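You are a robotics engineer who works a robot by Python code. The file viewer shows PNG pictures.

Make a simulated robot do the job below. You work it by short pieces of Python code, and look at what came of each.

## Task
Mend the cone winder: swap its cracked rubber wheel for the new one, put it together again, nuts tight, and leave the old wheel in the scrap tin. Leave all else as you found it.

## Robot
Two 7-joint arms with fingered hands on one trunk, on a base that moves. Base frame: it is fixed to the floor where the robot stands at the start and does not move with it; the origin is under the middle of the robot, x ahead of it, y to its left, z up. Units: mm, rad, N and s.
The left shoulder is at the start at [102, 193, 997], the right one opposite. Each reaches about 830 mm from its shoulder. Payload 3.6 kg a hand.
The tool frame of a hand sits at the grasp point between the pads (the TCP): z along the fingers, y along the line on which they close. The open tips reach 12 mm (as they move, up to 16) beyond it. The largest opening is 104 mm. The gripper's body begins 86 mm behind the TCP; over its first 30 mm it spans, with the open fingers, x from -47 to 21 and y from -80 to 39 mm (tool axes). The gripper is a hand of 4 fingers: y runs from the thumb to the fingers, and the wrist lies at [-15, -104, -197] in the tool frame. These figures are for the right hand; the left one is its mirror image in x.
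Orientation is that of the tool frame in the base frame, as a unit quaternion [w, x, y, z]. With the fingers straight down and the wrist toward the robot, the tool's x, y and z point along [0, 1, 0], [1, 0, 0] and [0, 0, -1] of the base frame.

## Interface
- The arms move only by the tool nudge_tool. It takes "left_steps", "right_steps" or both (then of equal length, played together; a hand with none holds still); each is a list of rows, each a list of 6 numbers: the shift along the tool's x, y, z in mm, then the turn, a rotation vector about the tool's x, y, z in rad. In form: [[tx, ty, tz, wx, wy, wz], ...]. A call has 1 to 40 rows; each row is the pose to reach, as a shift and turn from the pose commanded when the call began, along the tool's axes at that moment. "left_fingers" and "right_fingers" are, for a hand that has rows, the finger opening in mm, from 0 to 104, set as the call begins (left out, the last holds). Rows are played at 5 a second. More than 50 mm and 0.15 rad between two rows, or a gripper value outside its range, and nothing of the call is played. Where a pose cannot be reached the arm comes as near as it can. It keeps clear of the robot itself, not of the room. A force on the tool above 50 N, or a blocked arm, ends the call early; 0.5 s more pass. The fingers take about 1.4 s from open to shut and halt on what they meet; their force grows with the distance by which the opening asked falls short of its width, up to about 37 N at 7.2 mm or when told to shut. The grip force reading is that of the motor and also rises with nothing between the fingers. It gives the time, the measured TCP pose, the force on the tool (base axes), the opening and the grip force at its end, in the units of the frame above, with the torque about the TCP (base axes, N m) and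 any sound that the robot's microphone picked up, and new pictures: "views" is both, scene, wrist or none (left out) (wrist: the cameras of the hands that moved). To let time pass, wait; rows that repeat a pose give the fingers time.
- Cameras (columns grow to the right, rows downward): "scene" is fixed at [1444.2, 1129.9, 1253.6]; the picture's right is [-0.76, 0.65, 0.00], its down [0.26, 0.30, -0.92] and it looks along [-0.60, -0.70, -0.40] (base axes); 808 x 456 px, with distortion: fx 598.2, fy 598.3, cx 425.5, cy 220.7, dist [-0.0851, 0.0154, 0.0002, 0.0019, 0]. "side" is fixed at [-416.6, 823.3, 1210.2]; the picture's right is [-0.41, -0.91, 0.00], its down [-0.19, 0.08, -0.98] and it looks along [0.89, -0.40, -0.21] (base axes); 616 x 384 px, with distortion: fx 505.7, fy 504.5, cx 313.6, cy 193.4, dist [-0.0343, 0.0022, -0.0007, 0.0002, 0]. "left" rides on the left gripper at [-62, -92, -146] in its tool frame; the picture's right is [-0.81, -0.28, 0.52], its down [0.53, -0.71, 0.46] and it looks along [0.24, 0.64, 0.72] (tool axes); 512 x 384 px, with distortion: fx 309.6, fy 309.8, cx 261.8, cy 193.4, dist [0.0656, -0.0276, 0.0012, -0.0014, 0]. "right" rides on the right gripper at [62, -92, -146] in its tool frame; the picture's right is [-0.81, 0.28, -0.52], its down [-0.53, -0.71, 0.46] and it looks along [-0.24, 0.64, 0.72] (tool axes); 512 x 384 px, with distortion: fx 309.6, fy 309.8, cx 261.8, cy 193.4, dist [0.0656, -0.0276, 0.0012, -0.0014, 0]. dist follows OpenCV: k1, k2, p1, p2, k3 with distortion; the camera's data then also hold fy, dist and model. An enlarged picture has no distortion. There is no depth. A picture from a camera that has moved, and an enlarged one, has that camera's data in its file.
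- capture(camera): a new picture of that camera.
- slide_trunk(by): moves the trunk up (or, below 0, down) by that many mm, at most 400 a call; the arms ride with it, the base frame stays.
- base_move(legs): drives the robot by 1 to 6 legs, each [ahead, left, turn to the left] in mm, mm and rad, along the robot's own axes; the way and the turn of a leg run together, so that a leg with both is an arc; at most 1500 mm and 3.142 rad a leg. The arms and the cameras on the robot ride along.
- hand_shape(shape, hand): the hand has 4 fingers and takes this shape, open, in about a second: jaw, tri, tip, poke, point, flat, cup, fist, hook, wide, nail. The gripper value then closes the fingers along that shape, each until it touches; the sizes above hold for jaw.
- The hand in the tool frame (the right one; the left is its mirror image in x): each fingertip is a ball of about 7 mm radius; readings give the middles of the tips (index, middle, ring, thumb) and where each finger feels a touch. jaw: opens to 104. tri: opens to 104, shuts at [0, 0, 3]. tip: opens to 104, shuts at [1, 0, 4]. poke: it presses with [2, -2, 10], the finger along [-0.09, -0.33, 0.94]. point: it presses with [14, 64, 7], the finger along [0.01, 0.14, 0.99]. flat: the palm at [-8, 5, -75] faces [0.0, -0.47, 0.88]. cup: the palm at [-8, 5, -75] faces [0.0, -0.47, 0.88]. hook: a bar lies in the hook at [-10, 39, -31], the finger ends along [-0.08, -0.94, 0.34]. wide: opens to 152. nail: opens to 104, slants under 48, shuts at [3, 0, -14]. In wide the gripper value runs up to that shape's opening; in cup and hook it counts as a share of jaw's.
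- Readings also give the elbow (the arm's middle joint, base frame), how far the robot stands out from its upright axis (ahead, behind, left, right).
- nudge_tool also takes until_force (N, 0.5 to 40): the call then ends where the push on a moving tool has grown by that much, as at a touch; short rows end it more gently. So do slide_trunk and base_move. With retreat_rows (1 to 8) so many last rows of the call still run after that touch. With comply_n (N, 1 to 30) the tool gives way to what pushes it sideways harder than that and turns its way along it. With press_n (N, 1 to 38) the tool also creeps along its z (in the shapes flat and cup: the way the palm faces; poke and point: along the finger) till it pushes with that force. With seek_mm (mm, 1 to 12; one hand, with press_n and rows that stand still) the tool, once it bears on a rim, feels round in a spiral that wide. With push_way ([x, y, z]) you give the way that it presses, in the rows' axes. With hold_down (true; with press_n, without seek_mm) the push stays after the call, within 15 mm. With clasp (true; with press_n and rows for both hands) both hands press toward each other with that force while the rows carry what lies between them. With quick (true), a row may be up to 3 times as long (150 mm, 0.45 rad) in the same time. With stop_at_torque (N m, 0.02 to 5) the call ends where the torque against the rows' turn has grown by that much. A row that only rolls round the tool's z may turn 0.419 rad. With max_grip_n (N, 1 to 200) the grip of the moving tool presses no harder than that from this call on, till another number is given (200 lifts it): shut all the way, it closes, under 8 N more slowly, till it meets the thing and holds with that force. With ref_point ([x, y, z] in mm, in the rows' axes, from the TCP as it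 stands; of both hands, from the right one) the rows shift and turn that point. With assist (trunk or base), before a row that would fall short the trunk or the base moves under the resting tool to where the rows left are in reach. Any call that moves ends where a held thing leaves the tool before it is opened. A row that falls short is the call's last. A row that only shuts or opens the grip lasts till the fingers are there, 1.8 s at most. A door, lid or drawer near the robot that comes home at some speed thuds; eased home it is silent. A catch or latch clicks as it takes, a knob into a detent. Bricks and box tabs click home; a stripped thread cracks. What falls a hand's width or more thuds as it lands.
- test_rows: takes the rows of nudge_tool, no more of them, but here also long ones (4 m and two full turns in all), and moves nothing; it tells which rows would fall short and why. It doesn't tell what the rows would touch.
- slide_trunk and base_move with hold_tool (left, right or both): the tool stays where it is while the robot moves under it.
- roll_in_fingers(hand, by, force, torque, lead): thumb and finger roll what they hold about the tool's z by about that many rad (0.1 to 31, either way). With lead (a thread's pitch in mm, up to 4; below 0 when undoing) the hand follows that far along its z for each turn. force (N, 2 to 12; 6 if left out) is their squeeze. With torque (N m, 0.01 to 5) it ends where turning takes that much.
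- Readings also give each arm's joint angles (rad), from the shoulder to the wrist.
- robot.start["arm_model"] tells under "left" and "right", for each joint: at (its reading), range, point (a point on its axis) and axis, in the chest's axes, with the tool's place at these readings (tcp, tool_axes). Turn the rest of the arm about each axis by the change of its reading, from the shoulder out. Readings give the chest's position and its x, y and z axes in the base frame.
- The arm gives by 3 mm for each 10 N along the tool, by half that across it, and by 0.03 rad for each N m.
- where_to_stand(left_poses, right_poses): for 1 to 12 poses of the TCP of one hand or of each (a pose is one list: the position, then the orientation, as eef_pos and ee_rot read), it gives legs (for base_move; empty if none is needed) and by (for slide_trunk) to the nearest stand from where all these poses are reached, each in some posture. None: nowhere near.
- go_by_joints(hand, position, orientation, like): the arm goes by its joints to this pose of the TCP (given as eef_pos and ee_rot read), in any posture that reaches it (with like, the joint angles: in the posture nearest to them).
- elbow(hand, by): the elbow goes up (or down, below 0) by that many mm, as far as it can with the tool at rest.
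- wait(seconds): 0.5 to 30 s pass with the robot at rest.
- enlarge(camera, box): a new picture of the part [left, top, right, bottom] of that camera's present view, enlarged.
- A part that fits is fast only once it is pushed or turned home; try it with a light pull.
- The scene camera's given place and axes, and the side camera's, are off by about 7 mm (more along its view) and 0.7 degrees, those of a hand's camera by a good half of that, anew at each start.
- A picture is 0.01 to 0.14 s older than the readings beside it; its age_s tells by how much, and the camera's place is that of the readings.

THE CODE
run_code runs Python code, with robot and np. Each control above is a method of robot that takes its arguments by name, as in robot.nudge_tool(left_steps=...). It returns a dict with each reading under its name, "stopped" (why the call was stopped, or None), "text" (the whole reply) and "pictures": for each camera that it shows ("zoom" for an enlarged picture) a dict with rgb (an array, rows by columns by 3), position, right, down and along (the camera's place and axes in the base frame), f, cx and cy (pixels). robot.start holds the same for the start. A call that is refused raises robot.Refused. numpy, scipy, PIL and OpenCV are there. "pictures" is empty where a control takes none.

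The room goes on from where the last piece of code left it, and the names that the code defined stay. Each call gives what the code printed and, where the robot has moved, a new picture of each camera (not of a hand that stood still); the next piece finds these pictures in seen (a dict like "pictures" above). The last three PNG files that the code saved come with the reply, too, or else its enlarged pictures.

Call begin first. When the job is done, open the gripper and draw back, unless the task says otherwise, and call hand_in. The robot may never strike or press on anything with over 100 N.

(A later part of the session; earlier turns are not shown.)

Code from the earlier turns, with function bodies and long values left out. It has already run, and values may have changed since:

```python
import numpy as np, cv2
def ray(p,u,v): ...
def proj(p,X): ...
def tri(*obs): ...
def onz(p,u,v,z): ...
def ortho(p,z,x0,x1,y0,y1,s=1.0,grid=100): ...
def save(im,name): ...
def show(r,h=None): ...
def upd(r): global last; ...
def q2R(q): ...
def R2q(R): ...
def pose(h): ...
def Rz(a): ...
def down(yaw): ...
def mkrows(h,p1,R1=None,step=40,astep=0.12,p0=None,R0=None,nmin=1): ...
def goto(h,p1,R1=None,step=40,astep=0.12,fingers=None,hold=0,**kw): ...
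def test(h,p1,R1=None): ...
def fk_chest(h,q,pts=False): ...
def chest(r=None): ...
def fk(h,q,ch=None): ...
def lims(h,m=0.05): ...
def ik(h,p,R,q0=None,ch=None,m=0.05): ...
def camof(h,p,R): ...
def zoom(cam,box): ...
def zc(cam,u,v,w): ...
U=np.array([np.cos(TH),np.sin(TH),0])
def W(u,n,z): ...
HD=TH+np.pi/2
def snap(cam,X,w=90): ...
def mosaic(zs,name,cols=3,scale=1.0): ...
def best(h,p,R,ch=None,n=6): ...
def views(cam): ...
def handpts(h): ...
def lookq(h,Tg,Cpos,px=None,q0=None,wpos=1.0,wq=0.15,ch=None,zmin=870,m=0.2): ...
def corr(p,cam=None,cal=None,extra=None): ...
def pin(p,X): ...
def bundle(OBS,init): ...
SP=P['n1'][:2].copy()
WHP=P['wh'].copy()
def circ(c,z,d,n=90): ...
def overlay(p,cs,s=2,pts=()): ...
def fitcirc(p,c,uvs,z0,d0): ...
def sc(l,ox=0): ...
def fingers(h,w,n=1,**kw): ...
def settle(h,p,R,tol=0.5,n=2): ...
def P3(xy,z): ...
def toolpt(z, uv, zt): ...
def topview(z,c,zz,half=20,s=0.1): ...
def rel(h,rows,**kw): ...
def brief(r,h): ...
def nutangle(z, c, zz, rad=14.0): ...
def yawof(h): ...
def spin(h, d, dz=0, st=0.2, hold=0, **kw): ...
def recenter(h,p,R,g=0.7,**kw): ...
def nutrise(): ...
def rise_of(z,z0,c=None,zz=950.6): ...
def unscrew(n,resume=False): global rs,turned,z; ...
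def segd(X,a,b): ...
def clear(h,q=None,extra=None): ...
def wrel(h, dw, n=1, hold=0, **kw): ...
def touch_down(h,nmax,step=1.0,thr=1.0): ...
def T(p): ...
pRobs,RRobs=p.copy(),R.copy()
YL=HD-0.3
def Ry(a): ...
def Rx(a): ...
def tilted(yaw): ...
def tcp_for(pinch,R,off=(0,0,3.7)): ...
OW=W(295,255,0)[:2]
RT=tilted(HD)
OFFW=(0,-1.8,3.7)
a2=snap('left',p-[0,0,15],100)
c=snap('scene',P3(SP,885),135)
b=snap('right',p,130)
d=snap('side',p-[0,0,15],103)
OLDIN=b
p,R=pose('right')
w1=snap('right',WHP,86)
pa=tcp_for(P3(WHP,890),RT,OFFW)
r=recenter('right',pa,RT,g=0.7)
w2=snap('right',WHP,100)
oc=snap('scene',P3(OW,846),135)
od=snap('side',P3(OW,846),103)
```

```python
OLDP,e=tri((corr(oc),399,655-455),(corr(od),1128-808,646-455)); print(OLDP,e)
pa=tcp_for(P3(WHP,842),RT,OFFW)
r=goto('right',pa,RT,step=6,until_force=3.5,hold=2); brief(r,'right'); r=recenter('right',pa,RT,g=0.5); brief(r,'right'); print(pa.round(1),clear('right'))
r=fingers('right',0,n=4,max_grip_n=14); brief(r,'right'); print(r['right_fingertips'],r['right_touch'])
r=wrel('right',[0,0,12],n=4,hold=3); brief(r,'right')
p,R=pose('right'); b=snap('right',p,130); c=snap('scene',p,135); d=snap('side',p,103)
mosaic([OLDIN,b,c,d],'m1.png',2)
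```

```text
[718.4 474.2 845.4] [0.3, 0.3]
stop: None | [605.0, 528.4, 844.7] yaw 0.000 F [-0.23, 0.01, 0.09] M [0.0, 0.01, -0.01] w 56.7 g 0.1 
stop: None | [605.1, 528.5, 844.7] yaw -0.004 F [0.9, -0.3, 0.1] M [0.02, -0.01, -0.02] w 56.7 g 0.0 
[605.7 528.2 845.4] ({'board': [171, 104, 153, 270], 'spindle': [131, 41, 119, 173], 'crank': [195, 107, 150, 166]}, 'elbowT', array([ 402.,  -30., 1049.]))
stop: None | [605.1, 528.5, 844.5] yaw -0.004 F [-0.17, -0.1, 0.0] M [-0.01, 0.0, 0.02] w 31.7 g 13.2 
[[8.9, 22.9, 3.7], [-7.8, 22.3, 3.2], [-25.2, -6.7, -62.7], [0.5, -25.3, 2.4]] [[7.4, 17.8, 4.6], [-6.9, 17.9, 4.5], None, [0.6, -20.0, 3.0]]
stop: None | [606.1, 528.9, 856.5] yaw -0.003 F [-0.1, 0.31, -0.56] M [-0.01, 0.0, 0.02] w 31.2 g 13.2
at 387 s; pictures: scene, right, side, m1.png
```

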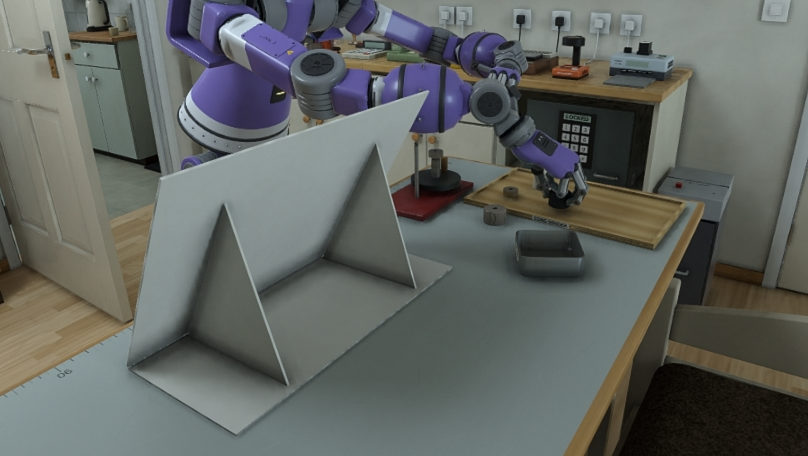

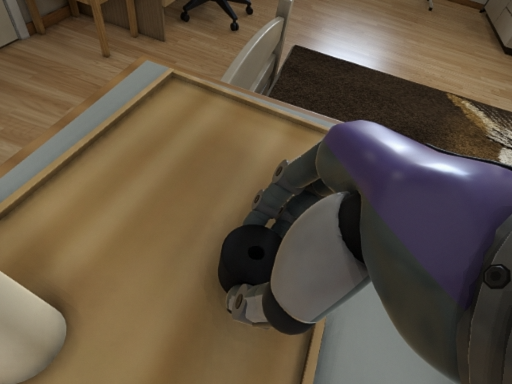

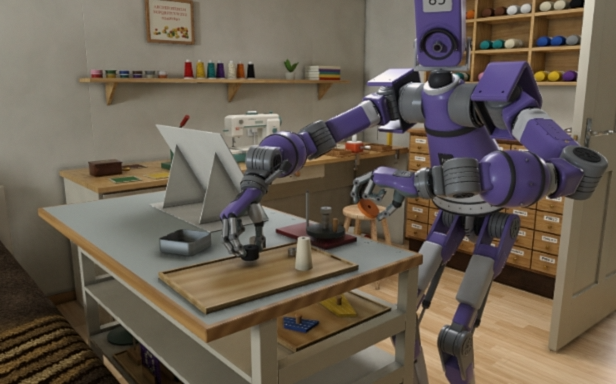

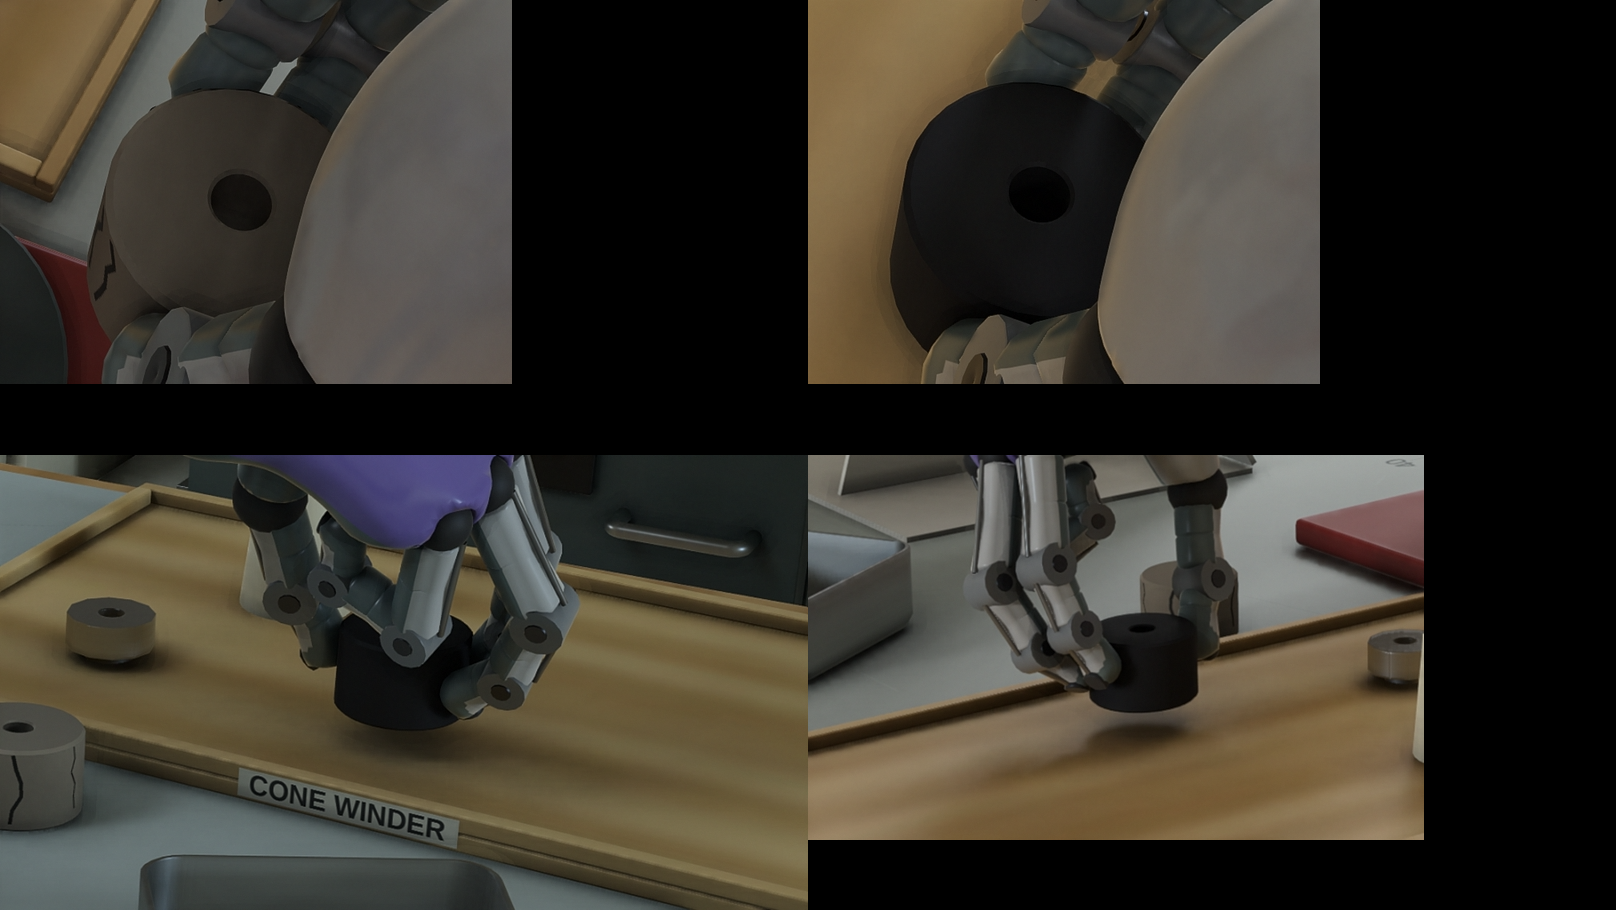

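```python
r=goto('right',tcp_for(P3(WHP,990),RT,OFFW),RT,step=25); brief(r,'right')
r=goto('right',tcp_for(P3(SP,990),RT,OFFW),RT,step=25); r=recenter('right',tcp_for(P3(SP,990),RT,OFFW),RT,g=0.7); brief(r,'right')
pa=tcp_for(P3(SP,964),RT,OFFW)
r=goto('right',pa,RT,step=6,until_force=3.5); r=recenter('right',pa,RT,g=0.5); brief(r,'right'); print(pa.round(1))
def look3(zc_,cs,wl=86):
    zs=[snap('left',P3(SP,zc_),wl),snap('side',P3(SP,zc_),103),snap('scene',P3(SP,zc_),135)]
    out=[]
    for z in zs:
        pc=corr(z); u,v=proj(pc,P3(SP,zc_)); k=pc['f']/((P3(SP,zc_)-pc['position'])@pc['along'])
        s=9/k; im=overlay(z,cs,s); u=int((u+0.5)*s);v=int((v+0.5)*s)
        im=cv2.copyMakeBorder(im,300,300,300,300,cv2.BORDER_CONSTANT); out.append(im[v+60:v+540,u+40:u+560])
    return zs,out
zs,out=look3(955,[(SP,944,6),(SP,948,40),(SP,973,40)])
mosaic(out,'m1.png',3)
```

```text
stop: None | [606.0, 528.8, 994.0] yaw 0.006 F [0.0, 0.1, -0.2] M [0.0, -0.02, -0.02] w 31.1 g 14.0 
stop: None | [770.2, 321.3, 995.0] yaw 0.003 F [-0.1, 0.0, 0.1] M [-0.03, -0.04, 0.03] w 31.5 g 14.1 
stop: None | [768.5, 323.8, 967.2] yaw 0.001 F [0.9, 0.4, -0.6] M [0.0, 0.01, 0.02] w 31.5 g 14.2 
[769.5 322.3 967.4]
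at 394 s; pictures: scene, right, side, m1.png
```

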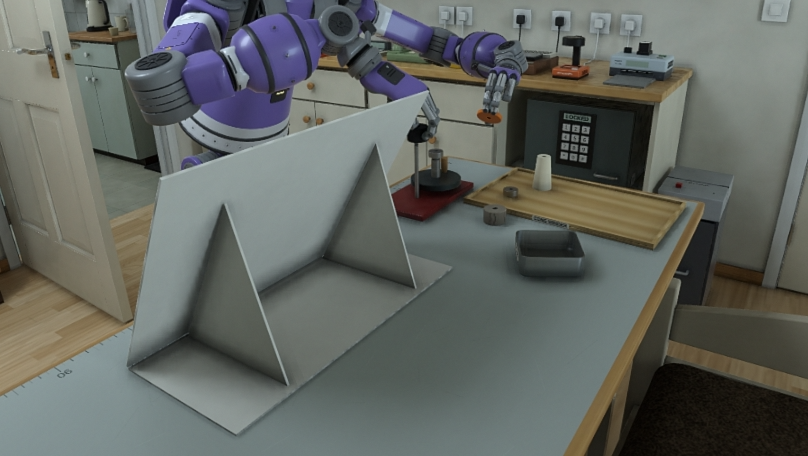

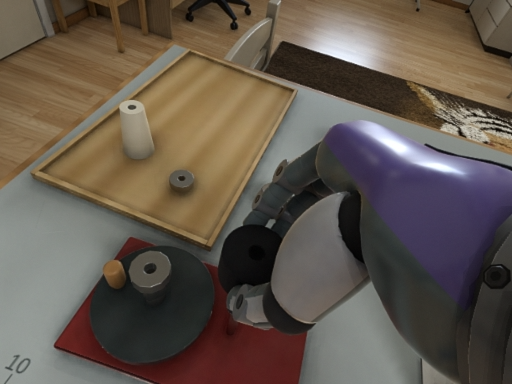

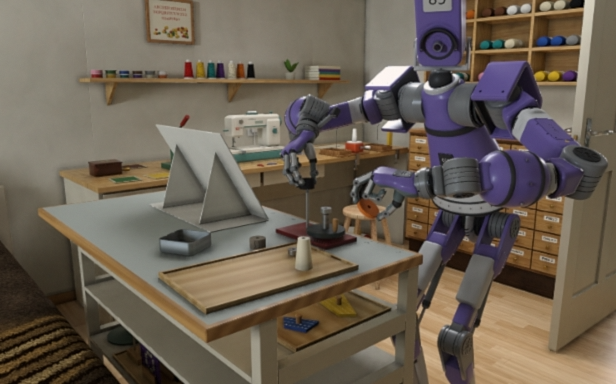

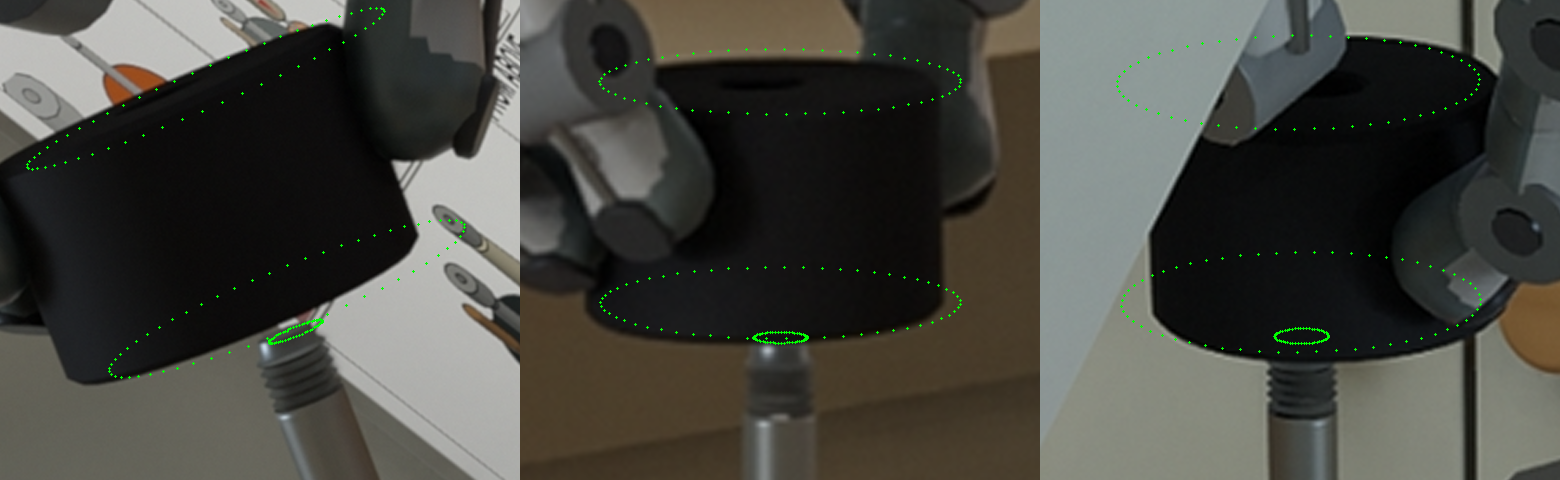

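```python
def solve_off(zs,px):   # px: offset of part relative to spindle, to the right in each 9 px/mm crop
    A=[];b=[]
    for z,o in zip(zs,px):
        if o is None: continue
        pc=corr(z); v=P3(SP,950)-pc['position']; l=np.cross(v,[0,0,1.]); l/=np.linalg.norm(l); A.append(l[:2]); b.append(o/9)
    x=np.linalg.lstsq(np.array(A),np.array(b),rcond=None)[0]; print('offset',x.round(2),'res',(np.array(A)@x-b).round(2)); return x
x=solve_off(zs,[-42,-17,30])
r=wrel('right',[-x[0],-x[1],0],hold=3); brief(r,'right')
zs,out=look3(955,[(SP,944,6),(SP,947,40),(SP,972,40)])
mosaic(out,'m1.png',3)
```

```text
offset [-2.3  3.3] res [ 0.66 -0.24  0.55]
stop: None | [770.3, 320.3, 966.5] yaw 0.002 F [0.38, -0.03, -0.37] M [0.03, 0.01, 0.01] w 31.5 g 14.4
at 395 s; pictures: scene, right, side, m1.png
```

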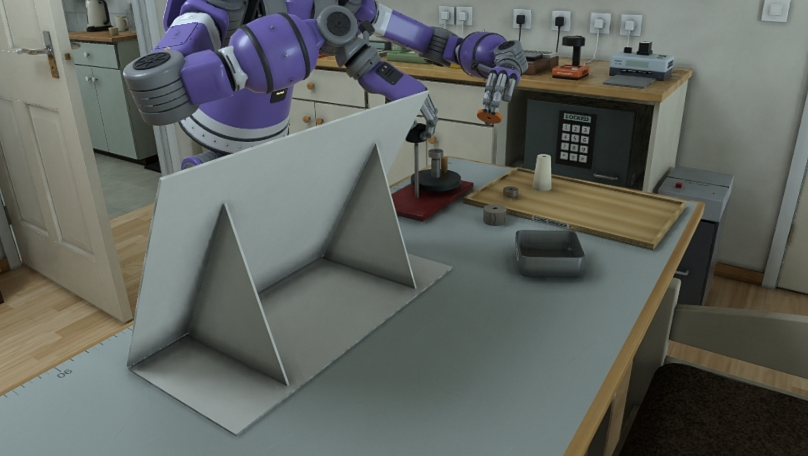

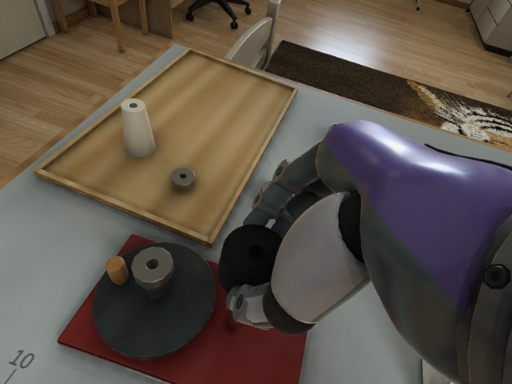

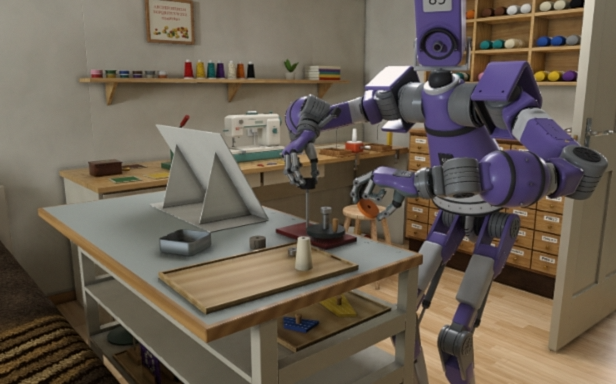

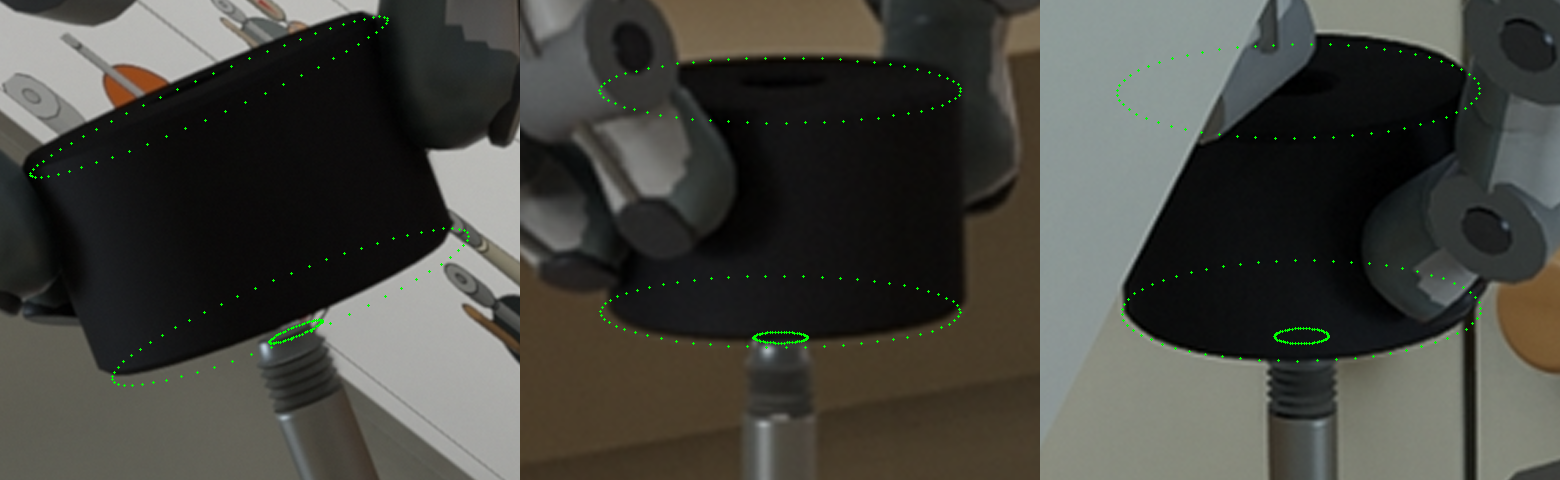

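```python
def slide_down(h,steps,thr=3.0,uf=5,gain=0.2):
    lat=np.zeros(2)
    for d in steps:
        r=wrel(h,[lat[0],lat[1],-d],n=max(1,int(np.ceil(d/2.5))),hold=4,until_force=uf)
        if r['stopped']:
            print('STOP',r['stopped'][:70]); r=upd(robot.wait(seconds=0.8))
        brief(r,h); F=np.array(r[h+'_mean force'])
        if F[2]>thr: return False
        lat=np.where(np.abs(F[:2])>0.7,np.clip(F[:2]*gain,-0.8,0.8),0)
    return True
ok=slide_down('right',[4,3,3,5,5,10,10])
zs,out=look3(935,[(SP,944,6)]); mosaic(out,'m1.png',3)
```

```text
stop: None | [770.8, 320.3, 962.9] yaw 0.001 F [0.13, 0.27, 0.41] M [0.0, 0.01, -0.01] w 31.4 g 14.5 
stop: None | [771.1, 320.8, 959.8] yaw 0.001 F [0.01, 0.32, 0.15] M [0.01, 0.02, -0.01] w 31.4 g 13.9 
stop: None | [770.4, 320.2, 956.3] yaw 0.002 F [0.07, 0.16, -0.32] M [-0.01, -0.02, 0.0] w 31.4 g 13.9 
STOP stopped in row 4 (right hand): the force on the tool changed by as muc
stop: None | [771.0, 321.4, 954.5] yaw 0.001 F [0.28, 0.51, -0.27] M [0.01, 0.0, 0.0] w 31.7 g 13.9 
stop: None | [770.5, 321.4, 949.8] yaw 0.002 F [0.42, 0.42, -0.39] M [-0.02, -0.01, -0.01] w 31.7 g 13.8 
stop: None | [770.5, 320.6, 939.8] yaw 0.001 F [1.61, 1.14, 0.33] M [0.0, -0.03, 0.01] w 31.7 g 13.0 
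stop: None | [770.8, 320.4, 929.0] yaw 0.001 F [0.18, 0.56, 0.09] M [0.04, 0.01, 0.01] w 31.6 g 13.7
at 407 s; pictures: scene, right, side, m1.png
```

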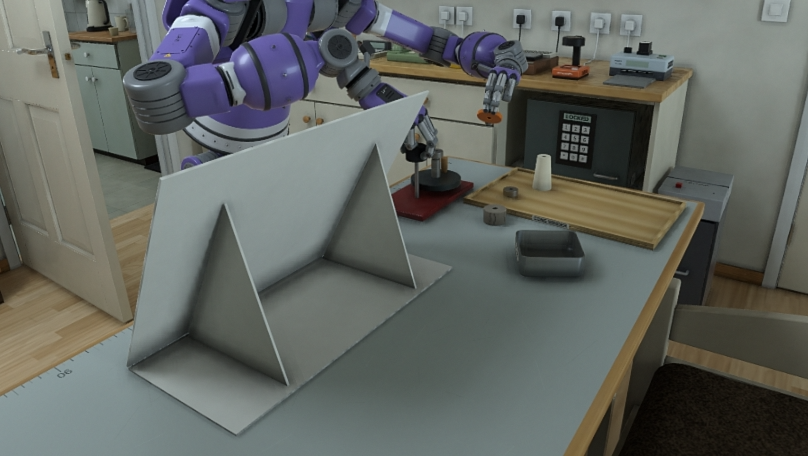

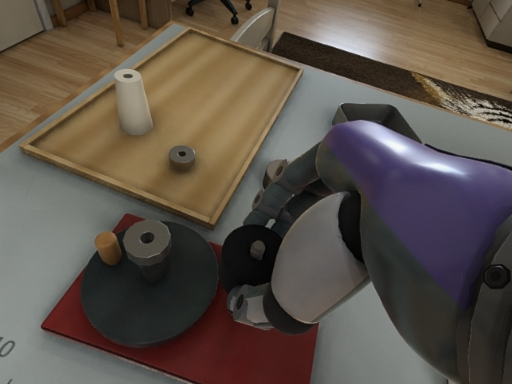

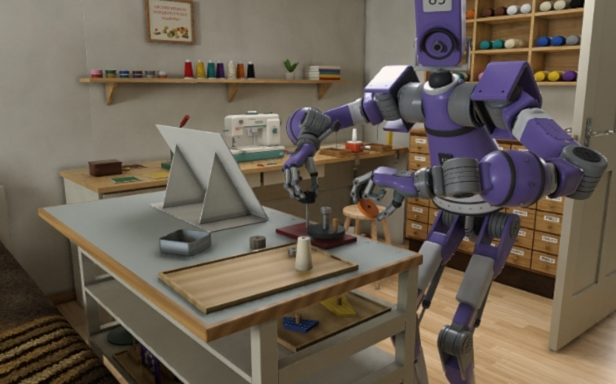

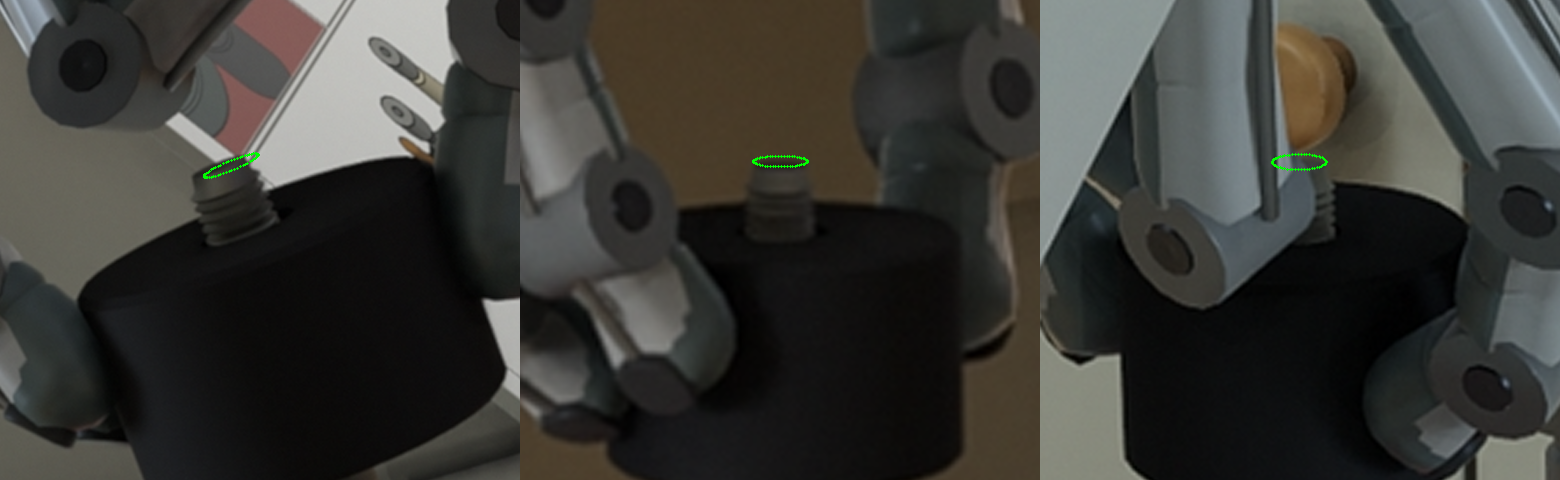

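```python
ok=slide_down('right',[15,15,15,8]); print(ok)
if ok: 
    r=wrel('right',U*0.4,hold=1)
    ok=slide_down('right',[3,3,3,4,4,2,1.5,1.5,1.5,1.5],thr=2.5); print(ok)
c=snap('scene',P3(SP,865),135); b=snap('right',P3(SP,855),170); d=snap('side',P3(SP,865),103)
mosaic([overlay(c,[(SP,835.3,40)],1),b,d],'m1.png',2)
```

```text
stop: None | [769.0, 320.8, 915.0] yaw 0.002 F [1.23, 0.22, 0.04] M [0.06, -0.05, -0.01] w 31.6 g 14.1 
stop: None | [771.1, 321.2, 898.4] yaw 0.002 F [-0.35, 0.58, 0.17] M [0.0, 0.0, -0.04] w 31.7 g 14.0 
stop: None | [771.3, 321.4, 886.6] yaw 0.002 F [-0.08, 0.08, -0.71] M [0.0, -0.01, 0.04] w 31.9 g 14.0 
stop: None | [771.4, 322.4, 876.7] yaw 0.002 F [-0.22, 0.11, -0.36] M [0.01, -0.02, -0.02] w 31.9 g 14.0 
True
stop: None | [771.7, 321.7, 872.2] yaw 0.002 F [-0.37, -0.08, -0.27] M [0.02, -0.01, 0.02] w 31.9 g 13.0 
stop: None | [770.7, 322.4, 870.2] yaw 0.002 F [-0.09, -0.13, -0.26] M [0.03, 0.02, 0.04] w 31.9 g 13.7 
stop: None | [770.5, 321.0, 868.9] yaw 0.002 F [0.16, 0.25, -0.66] M [-0.01, 0.04, -0.01] w 31.9 g 14.3 
stop: None | [771.0, 321.6, 864.5] yaw 0.002 F [-0.13, -0.16, -0.16] M [0.04, 0.03, 0.0] w 31.9 g 13.1 
stop: None | [772.2, 321.6, 858.1] yaw 0.004 F [0.13, 0.27, -0.2] M [-0.02, -0.01, 0.02] w 31.9 g 14.0 
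stop: None | [771.2, 321.2, 857.6] yaw 0.004 F [-0.31, -0.04, -0.34] M [0.0, 0.05, -0.01] w 31.1 g 14.1 
stop: None | [772.6, 321.0, 855.5] yaw 0.004 F [0.11, -0.15, -0.35] M [-0.03, 0.01, -0.02] w 31.2 g 13.3 
stop: None | [771.1, 321.6, 855.4] yaw 0.004 F [0.71, -0.78, 0.13] M [-0.02, 0.01, 0.0] w 31.2 g 14.1 
stop: None | [770.4, 321.2, 852.6] yaw 0.004 F [1.2, 0.22, 0.43] M [0.01, -0.05, 0.02] w 31.2 g 13.6 
stop: None | [770.6, 321.4, 852.2] yaw 0.002 F [0.61, -0.35, 2.89] M [-0.06, -0.05, 0.01] w 31.3 g 13.6 
False
at 429 s; pictures: scene, right, side, m1.png
```

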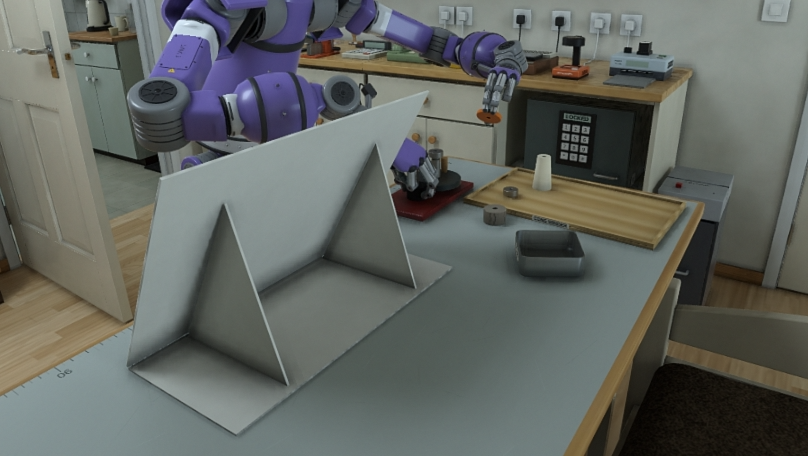

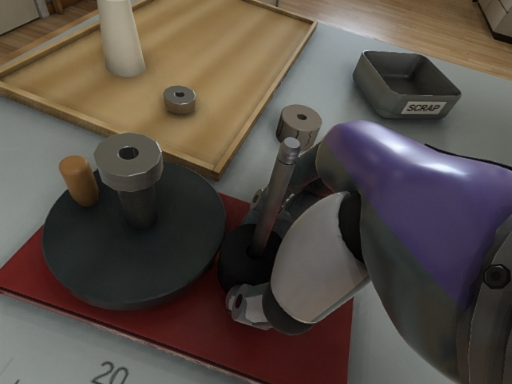

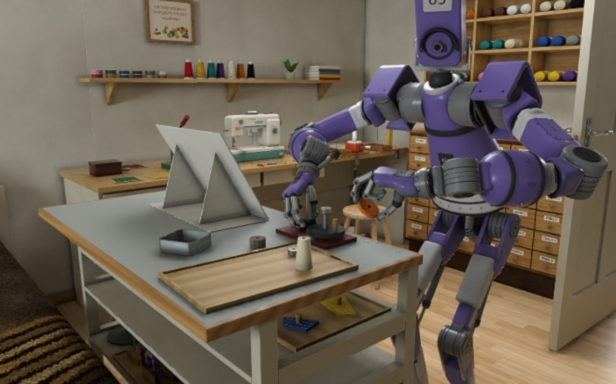

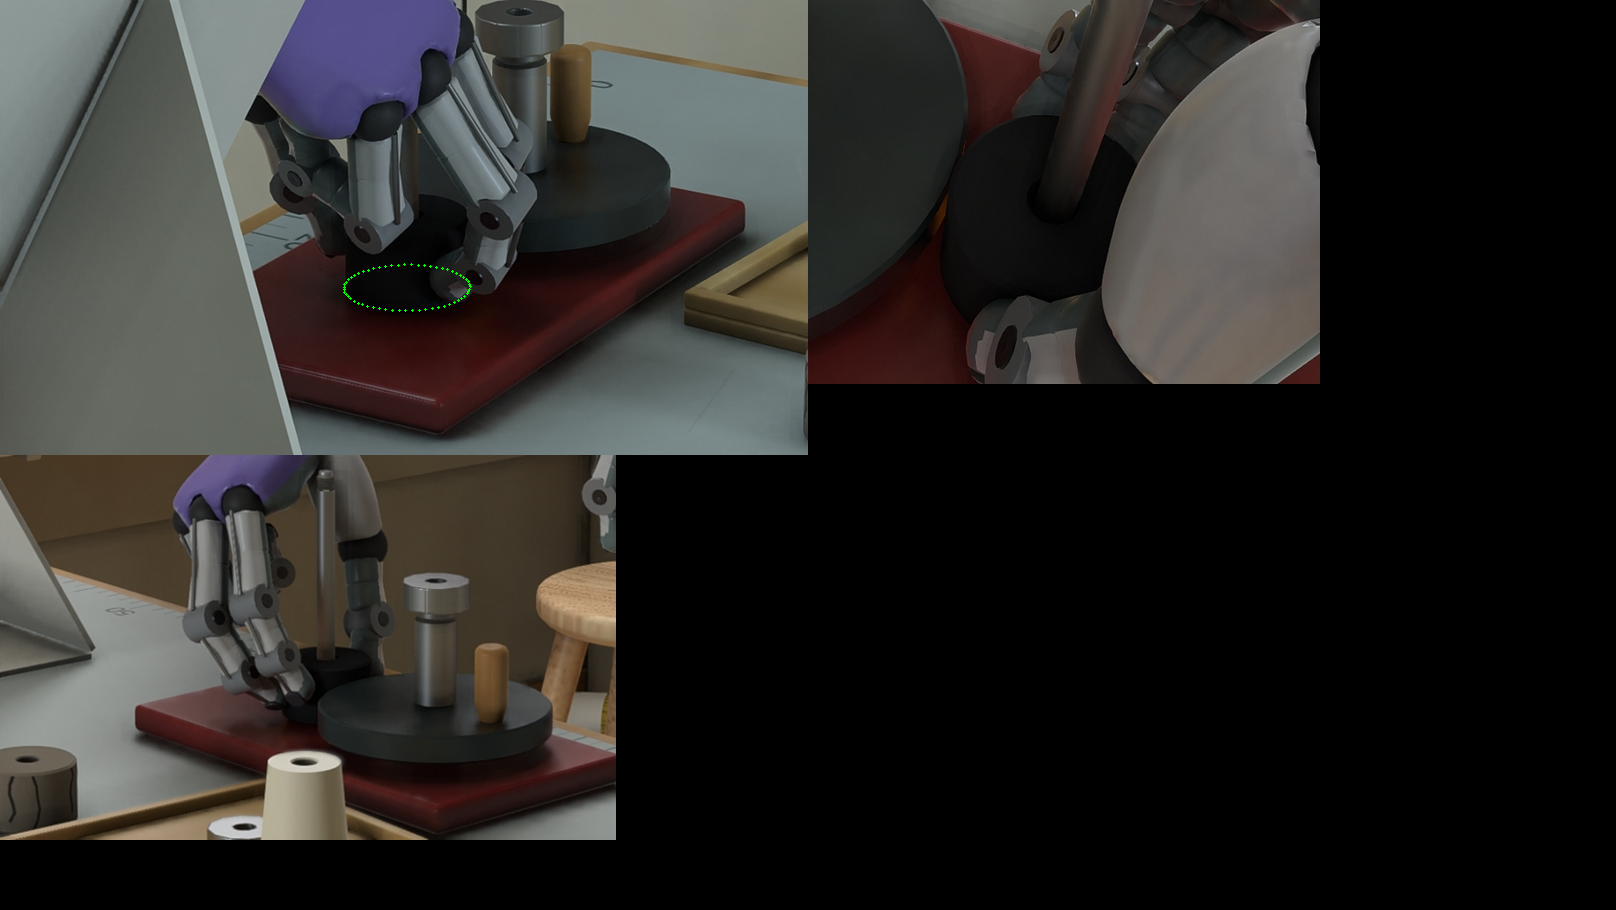

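```python
r=fingers('right',44); r=fingers('right',58); brief(r,'right')
r=wrel('right',[0,0,135],n=14,until_force=4); brief(r,'right')
assert not r['stopped']
r=goto('right',W(420,30,1020),down(HD+0.3)@Ry(0.2),step=30); brief(r,'right')
r=goto('right',pRobs,RRobs,step=30); brief(r,'right'); print(clear('right'))
r=goto('left',W(110,110,1000),down(HD-0.6),step=20,astep=0.08); brief(r,'left')
pa=P3(SP,990)-down(YL)@np.array([0,-2.5,0])
r=goto('left',pa,down(YL),step=25); r=recenter('left',pa,down(YL),g=0.8); brief(r,'left'); print(r['left_fingertips'],r['left_touch'])
pa[2]=957
r=goto('left',pa,down(YL),step=6,until_force=3.5); r=recenter('left',pa,down(YL),g=0.5); brief(r,'left')
def look3(zc_,cs,cam='left',wl=86):
    zs=[snap(cam,P3(SP,zc_),wl),snap('side',P3(SP,zc_),103),snap('scene',P3(SP,zc_),135)]
    out=[]
    for z in zs:
        pc=corr(z); u,v=proj(pc,P3(SP,zc_)); k=pc['f']/((P3(SP,zc_)-pc['position'])@pc['along'])
        s=9/k; im=overlay(z,cs,s); u=int((u+0.5)*s);v=int((v+0.5)*s)
        im=cv2.copyMakeBorder(im,300,300,300,300,cv2.BORDER_CONSTANT); out.append(im[v+60:v+540,u+40:u+560])
    return zs,out
zs,out=look3(950,[(SP,944,6),(SP,949.3,53),(SP,957.8,53),(SP,957.8,10)],'right',100)
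mosaic(out,'m1.png',3)
c=snap('scene',P3(SP,865),135); save(overlay(c,[(SP,835.3,40),(SP,860.5,40)],1),'m2.png')
```

```text
stop: None | [770.4, 321.8, 851.1] yaw 0.002 F [-0.04, -0.18, -0.06] M [0.01, -0.02, 0.01] w 56.4 g 0.0 
stop: None | [771.8, 321.7, 986.7] yaw -0.000 F [-0.2, -0.6, 0.4] M [-0.02, 0.0, 0.03] w 56.4 g 0.0 
stop: None | [900.4, 292.8, 1018.8] yaw 0.301 F [-0.5, 0.2, -0.2] M [-0.03, 0.01, -0.01] w 56.6 g 0.1 
stop: None | [991.6, 310.1, 944.7] yaw 0.438 F [0.0, 0.2, -0.1] M [0.01, 0.04, 0.01] w 57.0 g 0.0 
({'board': [485, 220, 144, 274], 'spindle': [458, 367, 251, 344], 'crank': [500, 437, 323, 408]}, 'elbowT', array([ 684., -388., 1138.]))
stop: None | [581.5, 280.4, 999.6] yaw -0.600 F [0.1, 0.0, 0.4] M [0.02, 0.0, -0.02] w 43.7 g 13.7 
stop: None | [769.3, 320.8, 991.3] yaw -0.299 F [0.0, -0.4, -0.6] M [-0.01, 0.01, -0.02] w 43.7 g 13.9 
[[-9.2, 26.8, 4.2], [7.6, 27.6, 3.7], [25.5, -5.4, -65.4], [-0.2, -33.9, 2.7]] [[-6.8, 23.7, 3.9], [8.3, 23.7, 3.4], None, [0.3, -27.9, 3.2]]
stop: None | [768.5, 322.7, 957.7] yaw -0.303 F [-0.3, 0.9, 0.4] M [-0.04, 0.02, 0.03] w 44.1 g 13.6
at 448 s; pictures: scene, right, left, side, m1.png, m2.png
```

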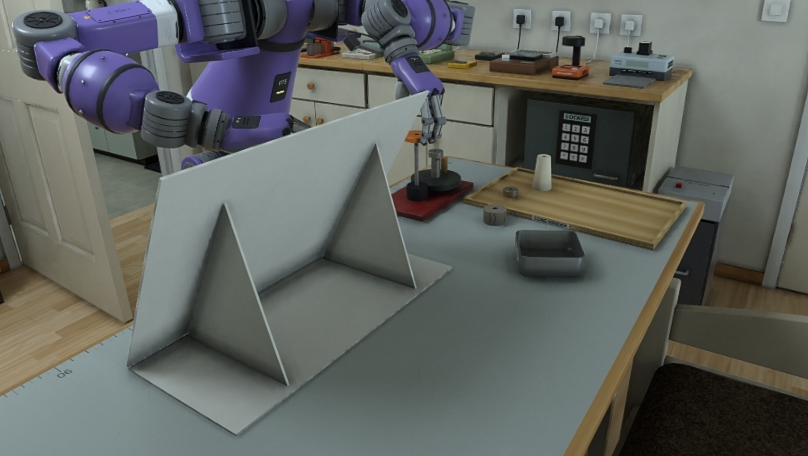

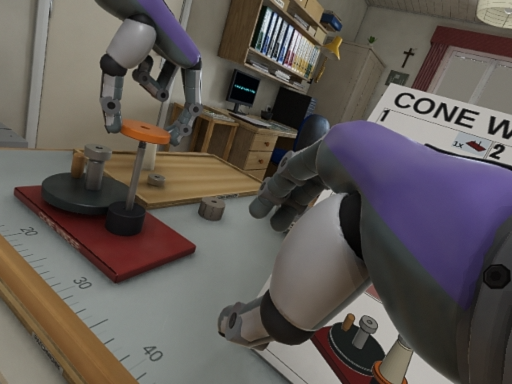

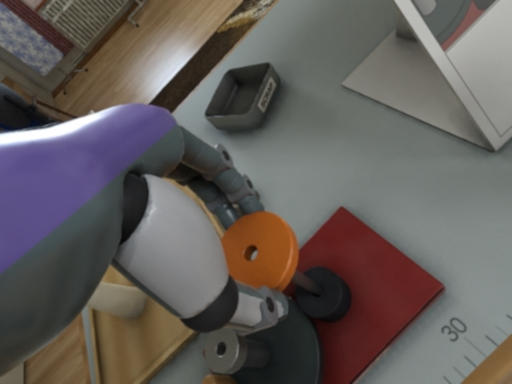

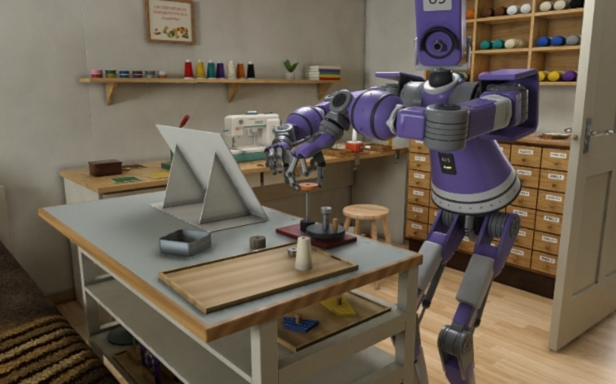

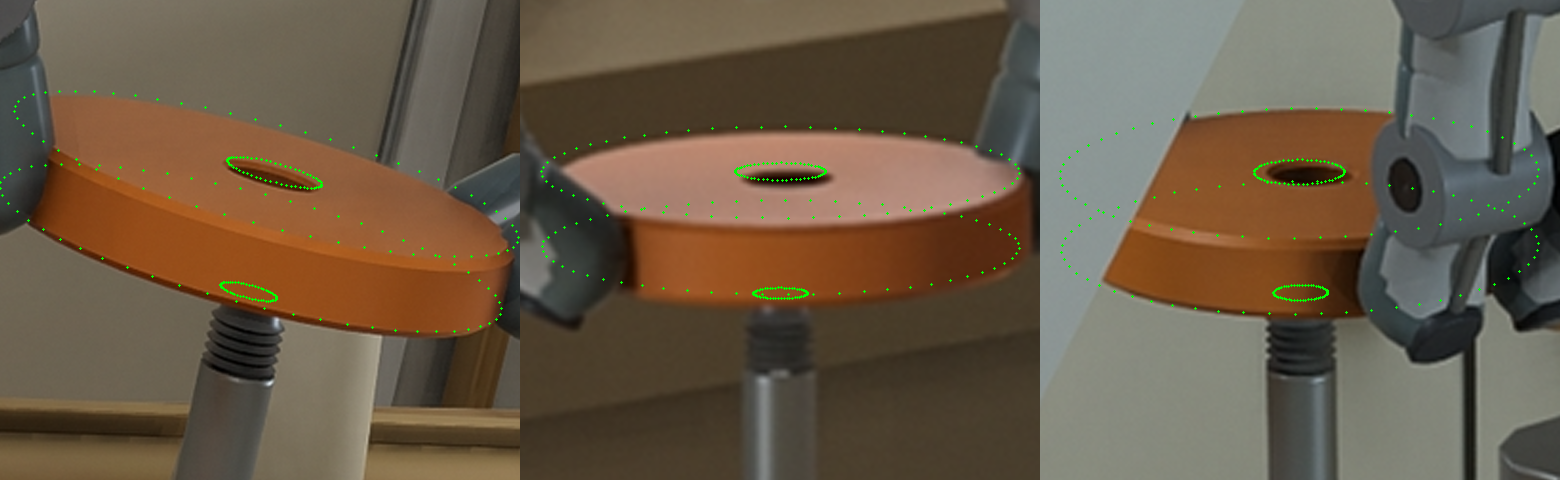

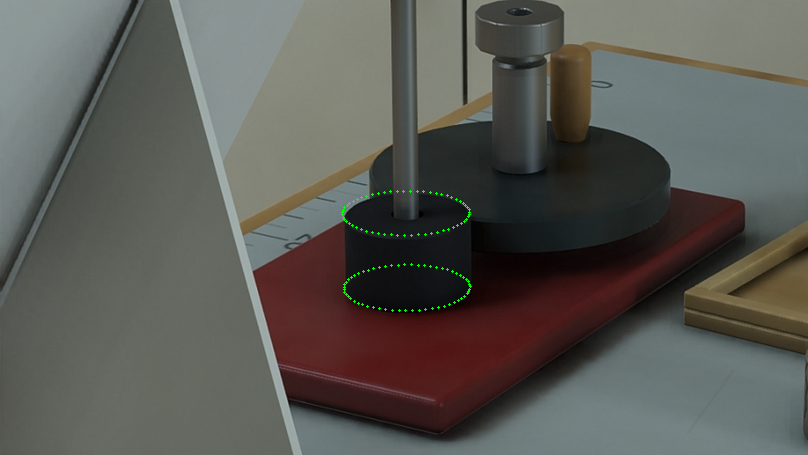

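```python
x=solve_off(zs,[-3,7,9])
r=wrel('left',[-x[0],-x[1],0],hold=3); brief(r,'left')
ok=slide_down('left',[4,3,3,4,6,10,15,15,15],thr=2.5); print(ok)
zs,out=look3(885,[],'right',100); mosaic(out,'m1.png',3)
```

```text
offset [-1.34 -0.04] res [-0.21 -0.21  0.  ]
stop: None | [769.2, 322.5, 957.4] yaw -0.303 F [0.07, 0.26, -0.11] M [0.02, 0.0, 0.04] w 44.1 g 13.9 
stop: None | [769.7, 321.3, 954.2] yaw -0.303 F [0.04, 0.29, -0.24] M [0.01, 0.0, -0.01] w 44.1 g 14.2 
stop: None | [769.8, 323.3, 950.5] yaw -0.303 F [-0.2, 0.18, -0.14] M [0.02, -0.01, -0.03] w 44.1 g 14.0 
stop: None | [768.9, 323.5, 946.9] yaw -0.303 F [0.07, 0.09, -0.23] M [0.0, 0.05, -0.01] w 44.1 g 13.9 
stop: None | [769.7, 322.9, 942.9] yaw -0.303 F [0.31, -0.26, -0.13] M [-0.01, 0.0, -0.04] w 43.8 g 13.7 
stop: None | [770.0, 321.8, 936.8] yaw -0.303 F [1.97, 1.19, 0.96] M [0.03, -0.01, 0.01] w 44.1 g 13.7 
stop: None | [769.6, 322.6, 927.5] yaw -0.303 F [0.51, -0.31, 0.22] M [0.01, 0.01, -0.02] w 44.1 g 13.8 
stop: None | [770.6, 323.7, 912.7] yaw -0.303 F [-0.17, -0.23, -0.39] M [0.01, 0.0, -0.01] w 44.2 g 13.4 
stop: None | [770.5, 322.8, 897.0] yaw -0.303 F [0.28, -0.09, -0.55] M [0.0, -0.01, 0.0] w 44.2 g 14.2 
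stop: None | [770.7, 323.2, 882.4] yaw -0.303 F [-0.18, -0.01, -0.5] M [-0.02, 0.01, 0.02] w 44.1 g 14.1 
True
at 464 s; pictures: scene, left, side, m1.png
```

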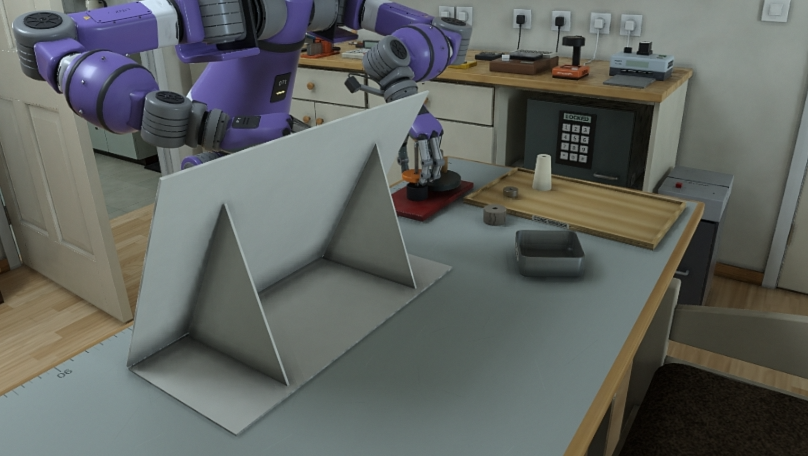

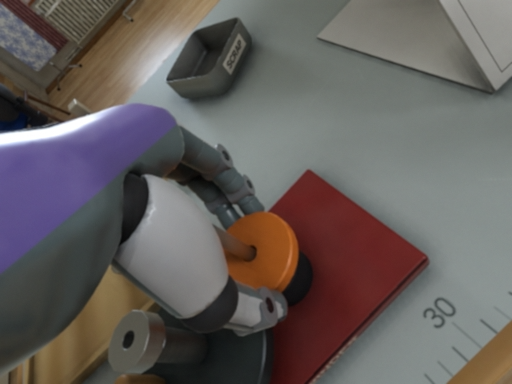

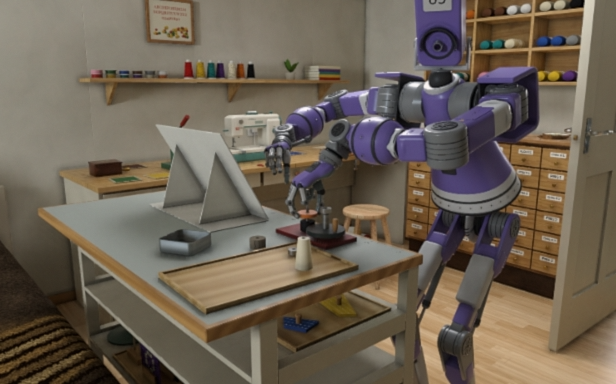

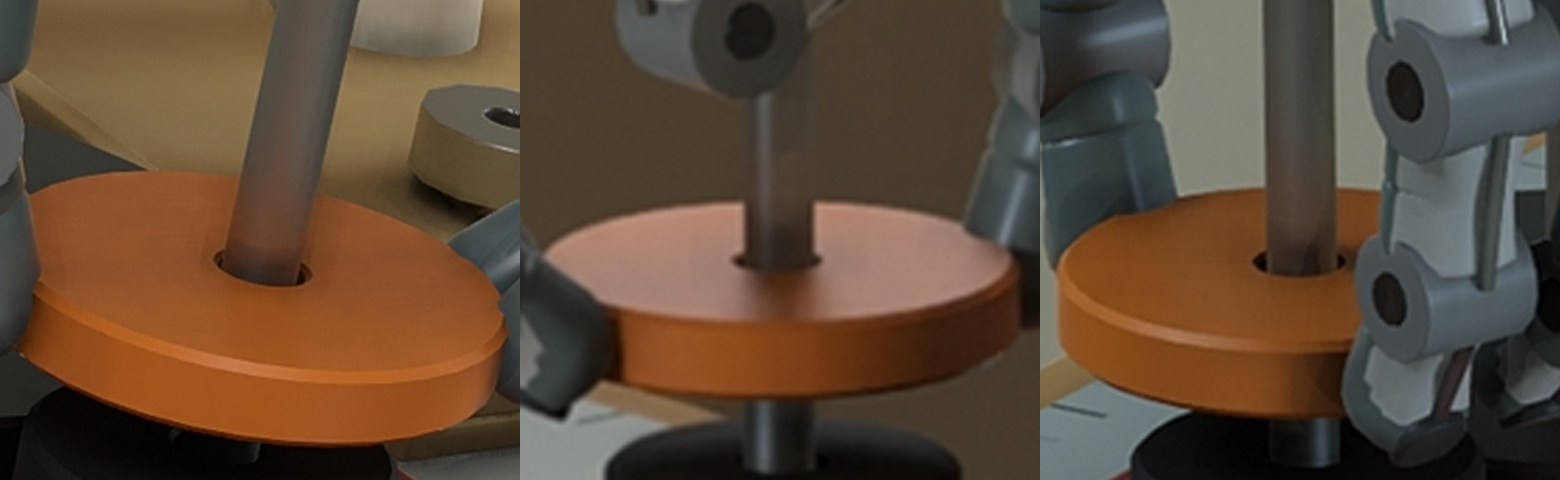

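```python
ok=slide_down('left',[8,3,1.5,1,1,1,1],thr=1.0); print(ok)
b=snap('right',P3(SP,905),170)
r=fingers('left',56); r=fingers('left',70); brief(r,'left')
r=wrel('left',[0,0,120],n=14,until_force=4); brief(r,'left')
c=snap('scene',P3(SP,865),135); b2=snap('right',P3(SP,860),100)
mosaic([b,b2,overlay(c,[(SP,835.3,40),(SP,860.5,53),(SP,868.5,53)],1)],'m1.png',2)
```

```text
stop: None | [771.4, 322.2, 872.5] yaw -0.303 F [-0.02, 0.45, -0.15] M [-0.03, 0.0, 0.0] w 44.1 g 13.9 
stop: None | [769.7, 322.7, 870.8] yaw -0.303 F [-0.29, -0.03, -0.17] M [0.02, 0.03, -0.02] w 43.8 g 13.8 
stop: None | [770.3, 323.2, 868.9] yaw -0.303 F [0.33, -0.11, -0.1] M [-0.01, 0.02, -0.02] w 43.8 g 13.9 
stop: None | [770.9, 323.3, 869.6] yaw -0.303 F [-0.2, 0.09, 0.73] M [0.05, 0.0, -0.03] w 43.8 g 14.0 
stop: None | [770.9, 323.3, 869.4] yaw -0.303 F [0.1, -0.09, 2.45] M [0.02, 0.01, -0.03] w 43.8 g 14.2 
False
stop: None | [770.5, 322.1, 866.8] yaw -0.303 F [-0.1, -0.16, 0.01] M [-0.02, 0.0, -0.03] w 69.6 g 0.1 
stop: None | [770.3, 323.4, 987.7] yaw -0.305 F [-0.6, -0.2, 0.4] M [0.01, 0.01, 0.0] w 69.8 g 0.0
at 478 s; pictures: scene, left, side, m1.png
```

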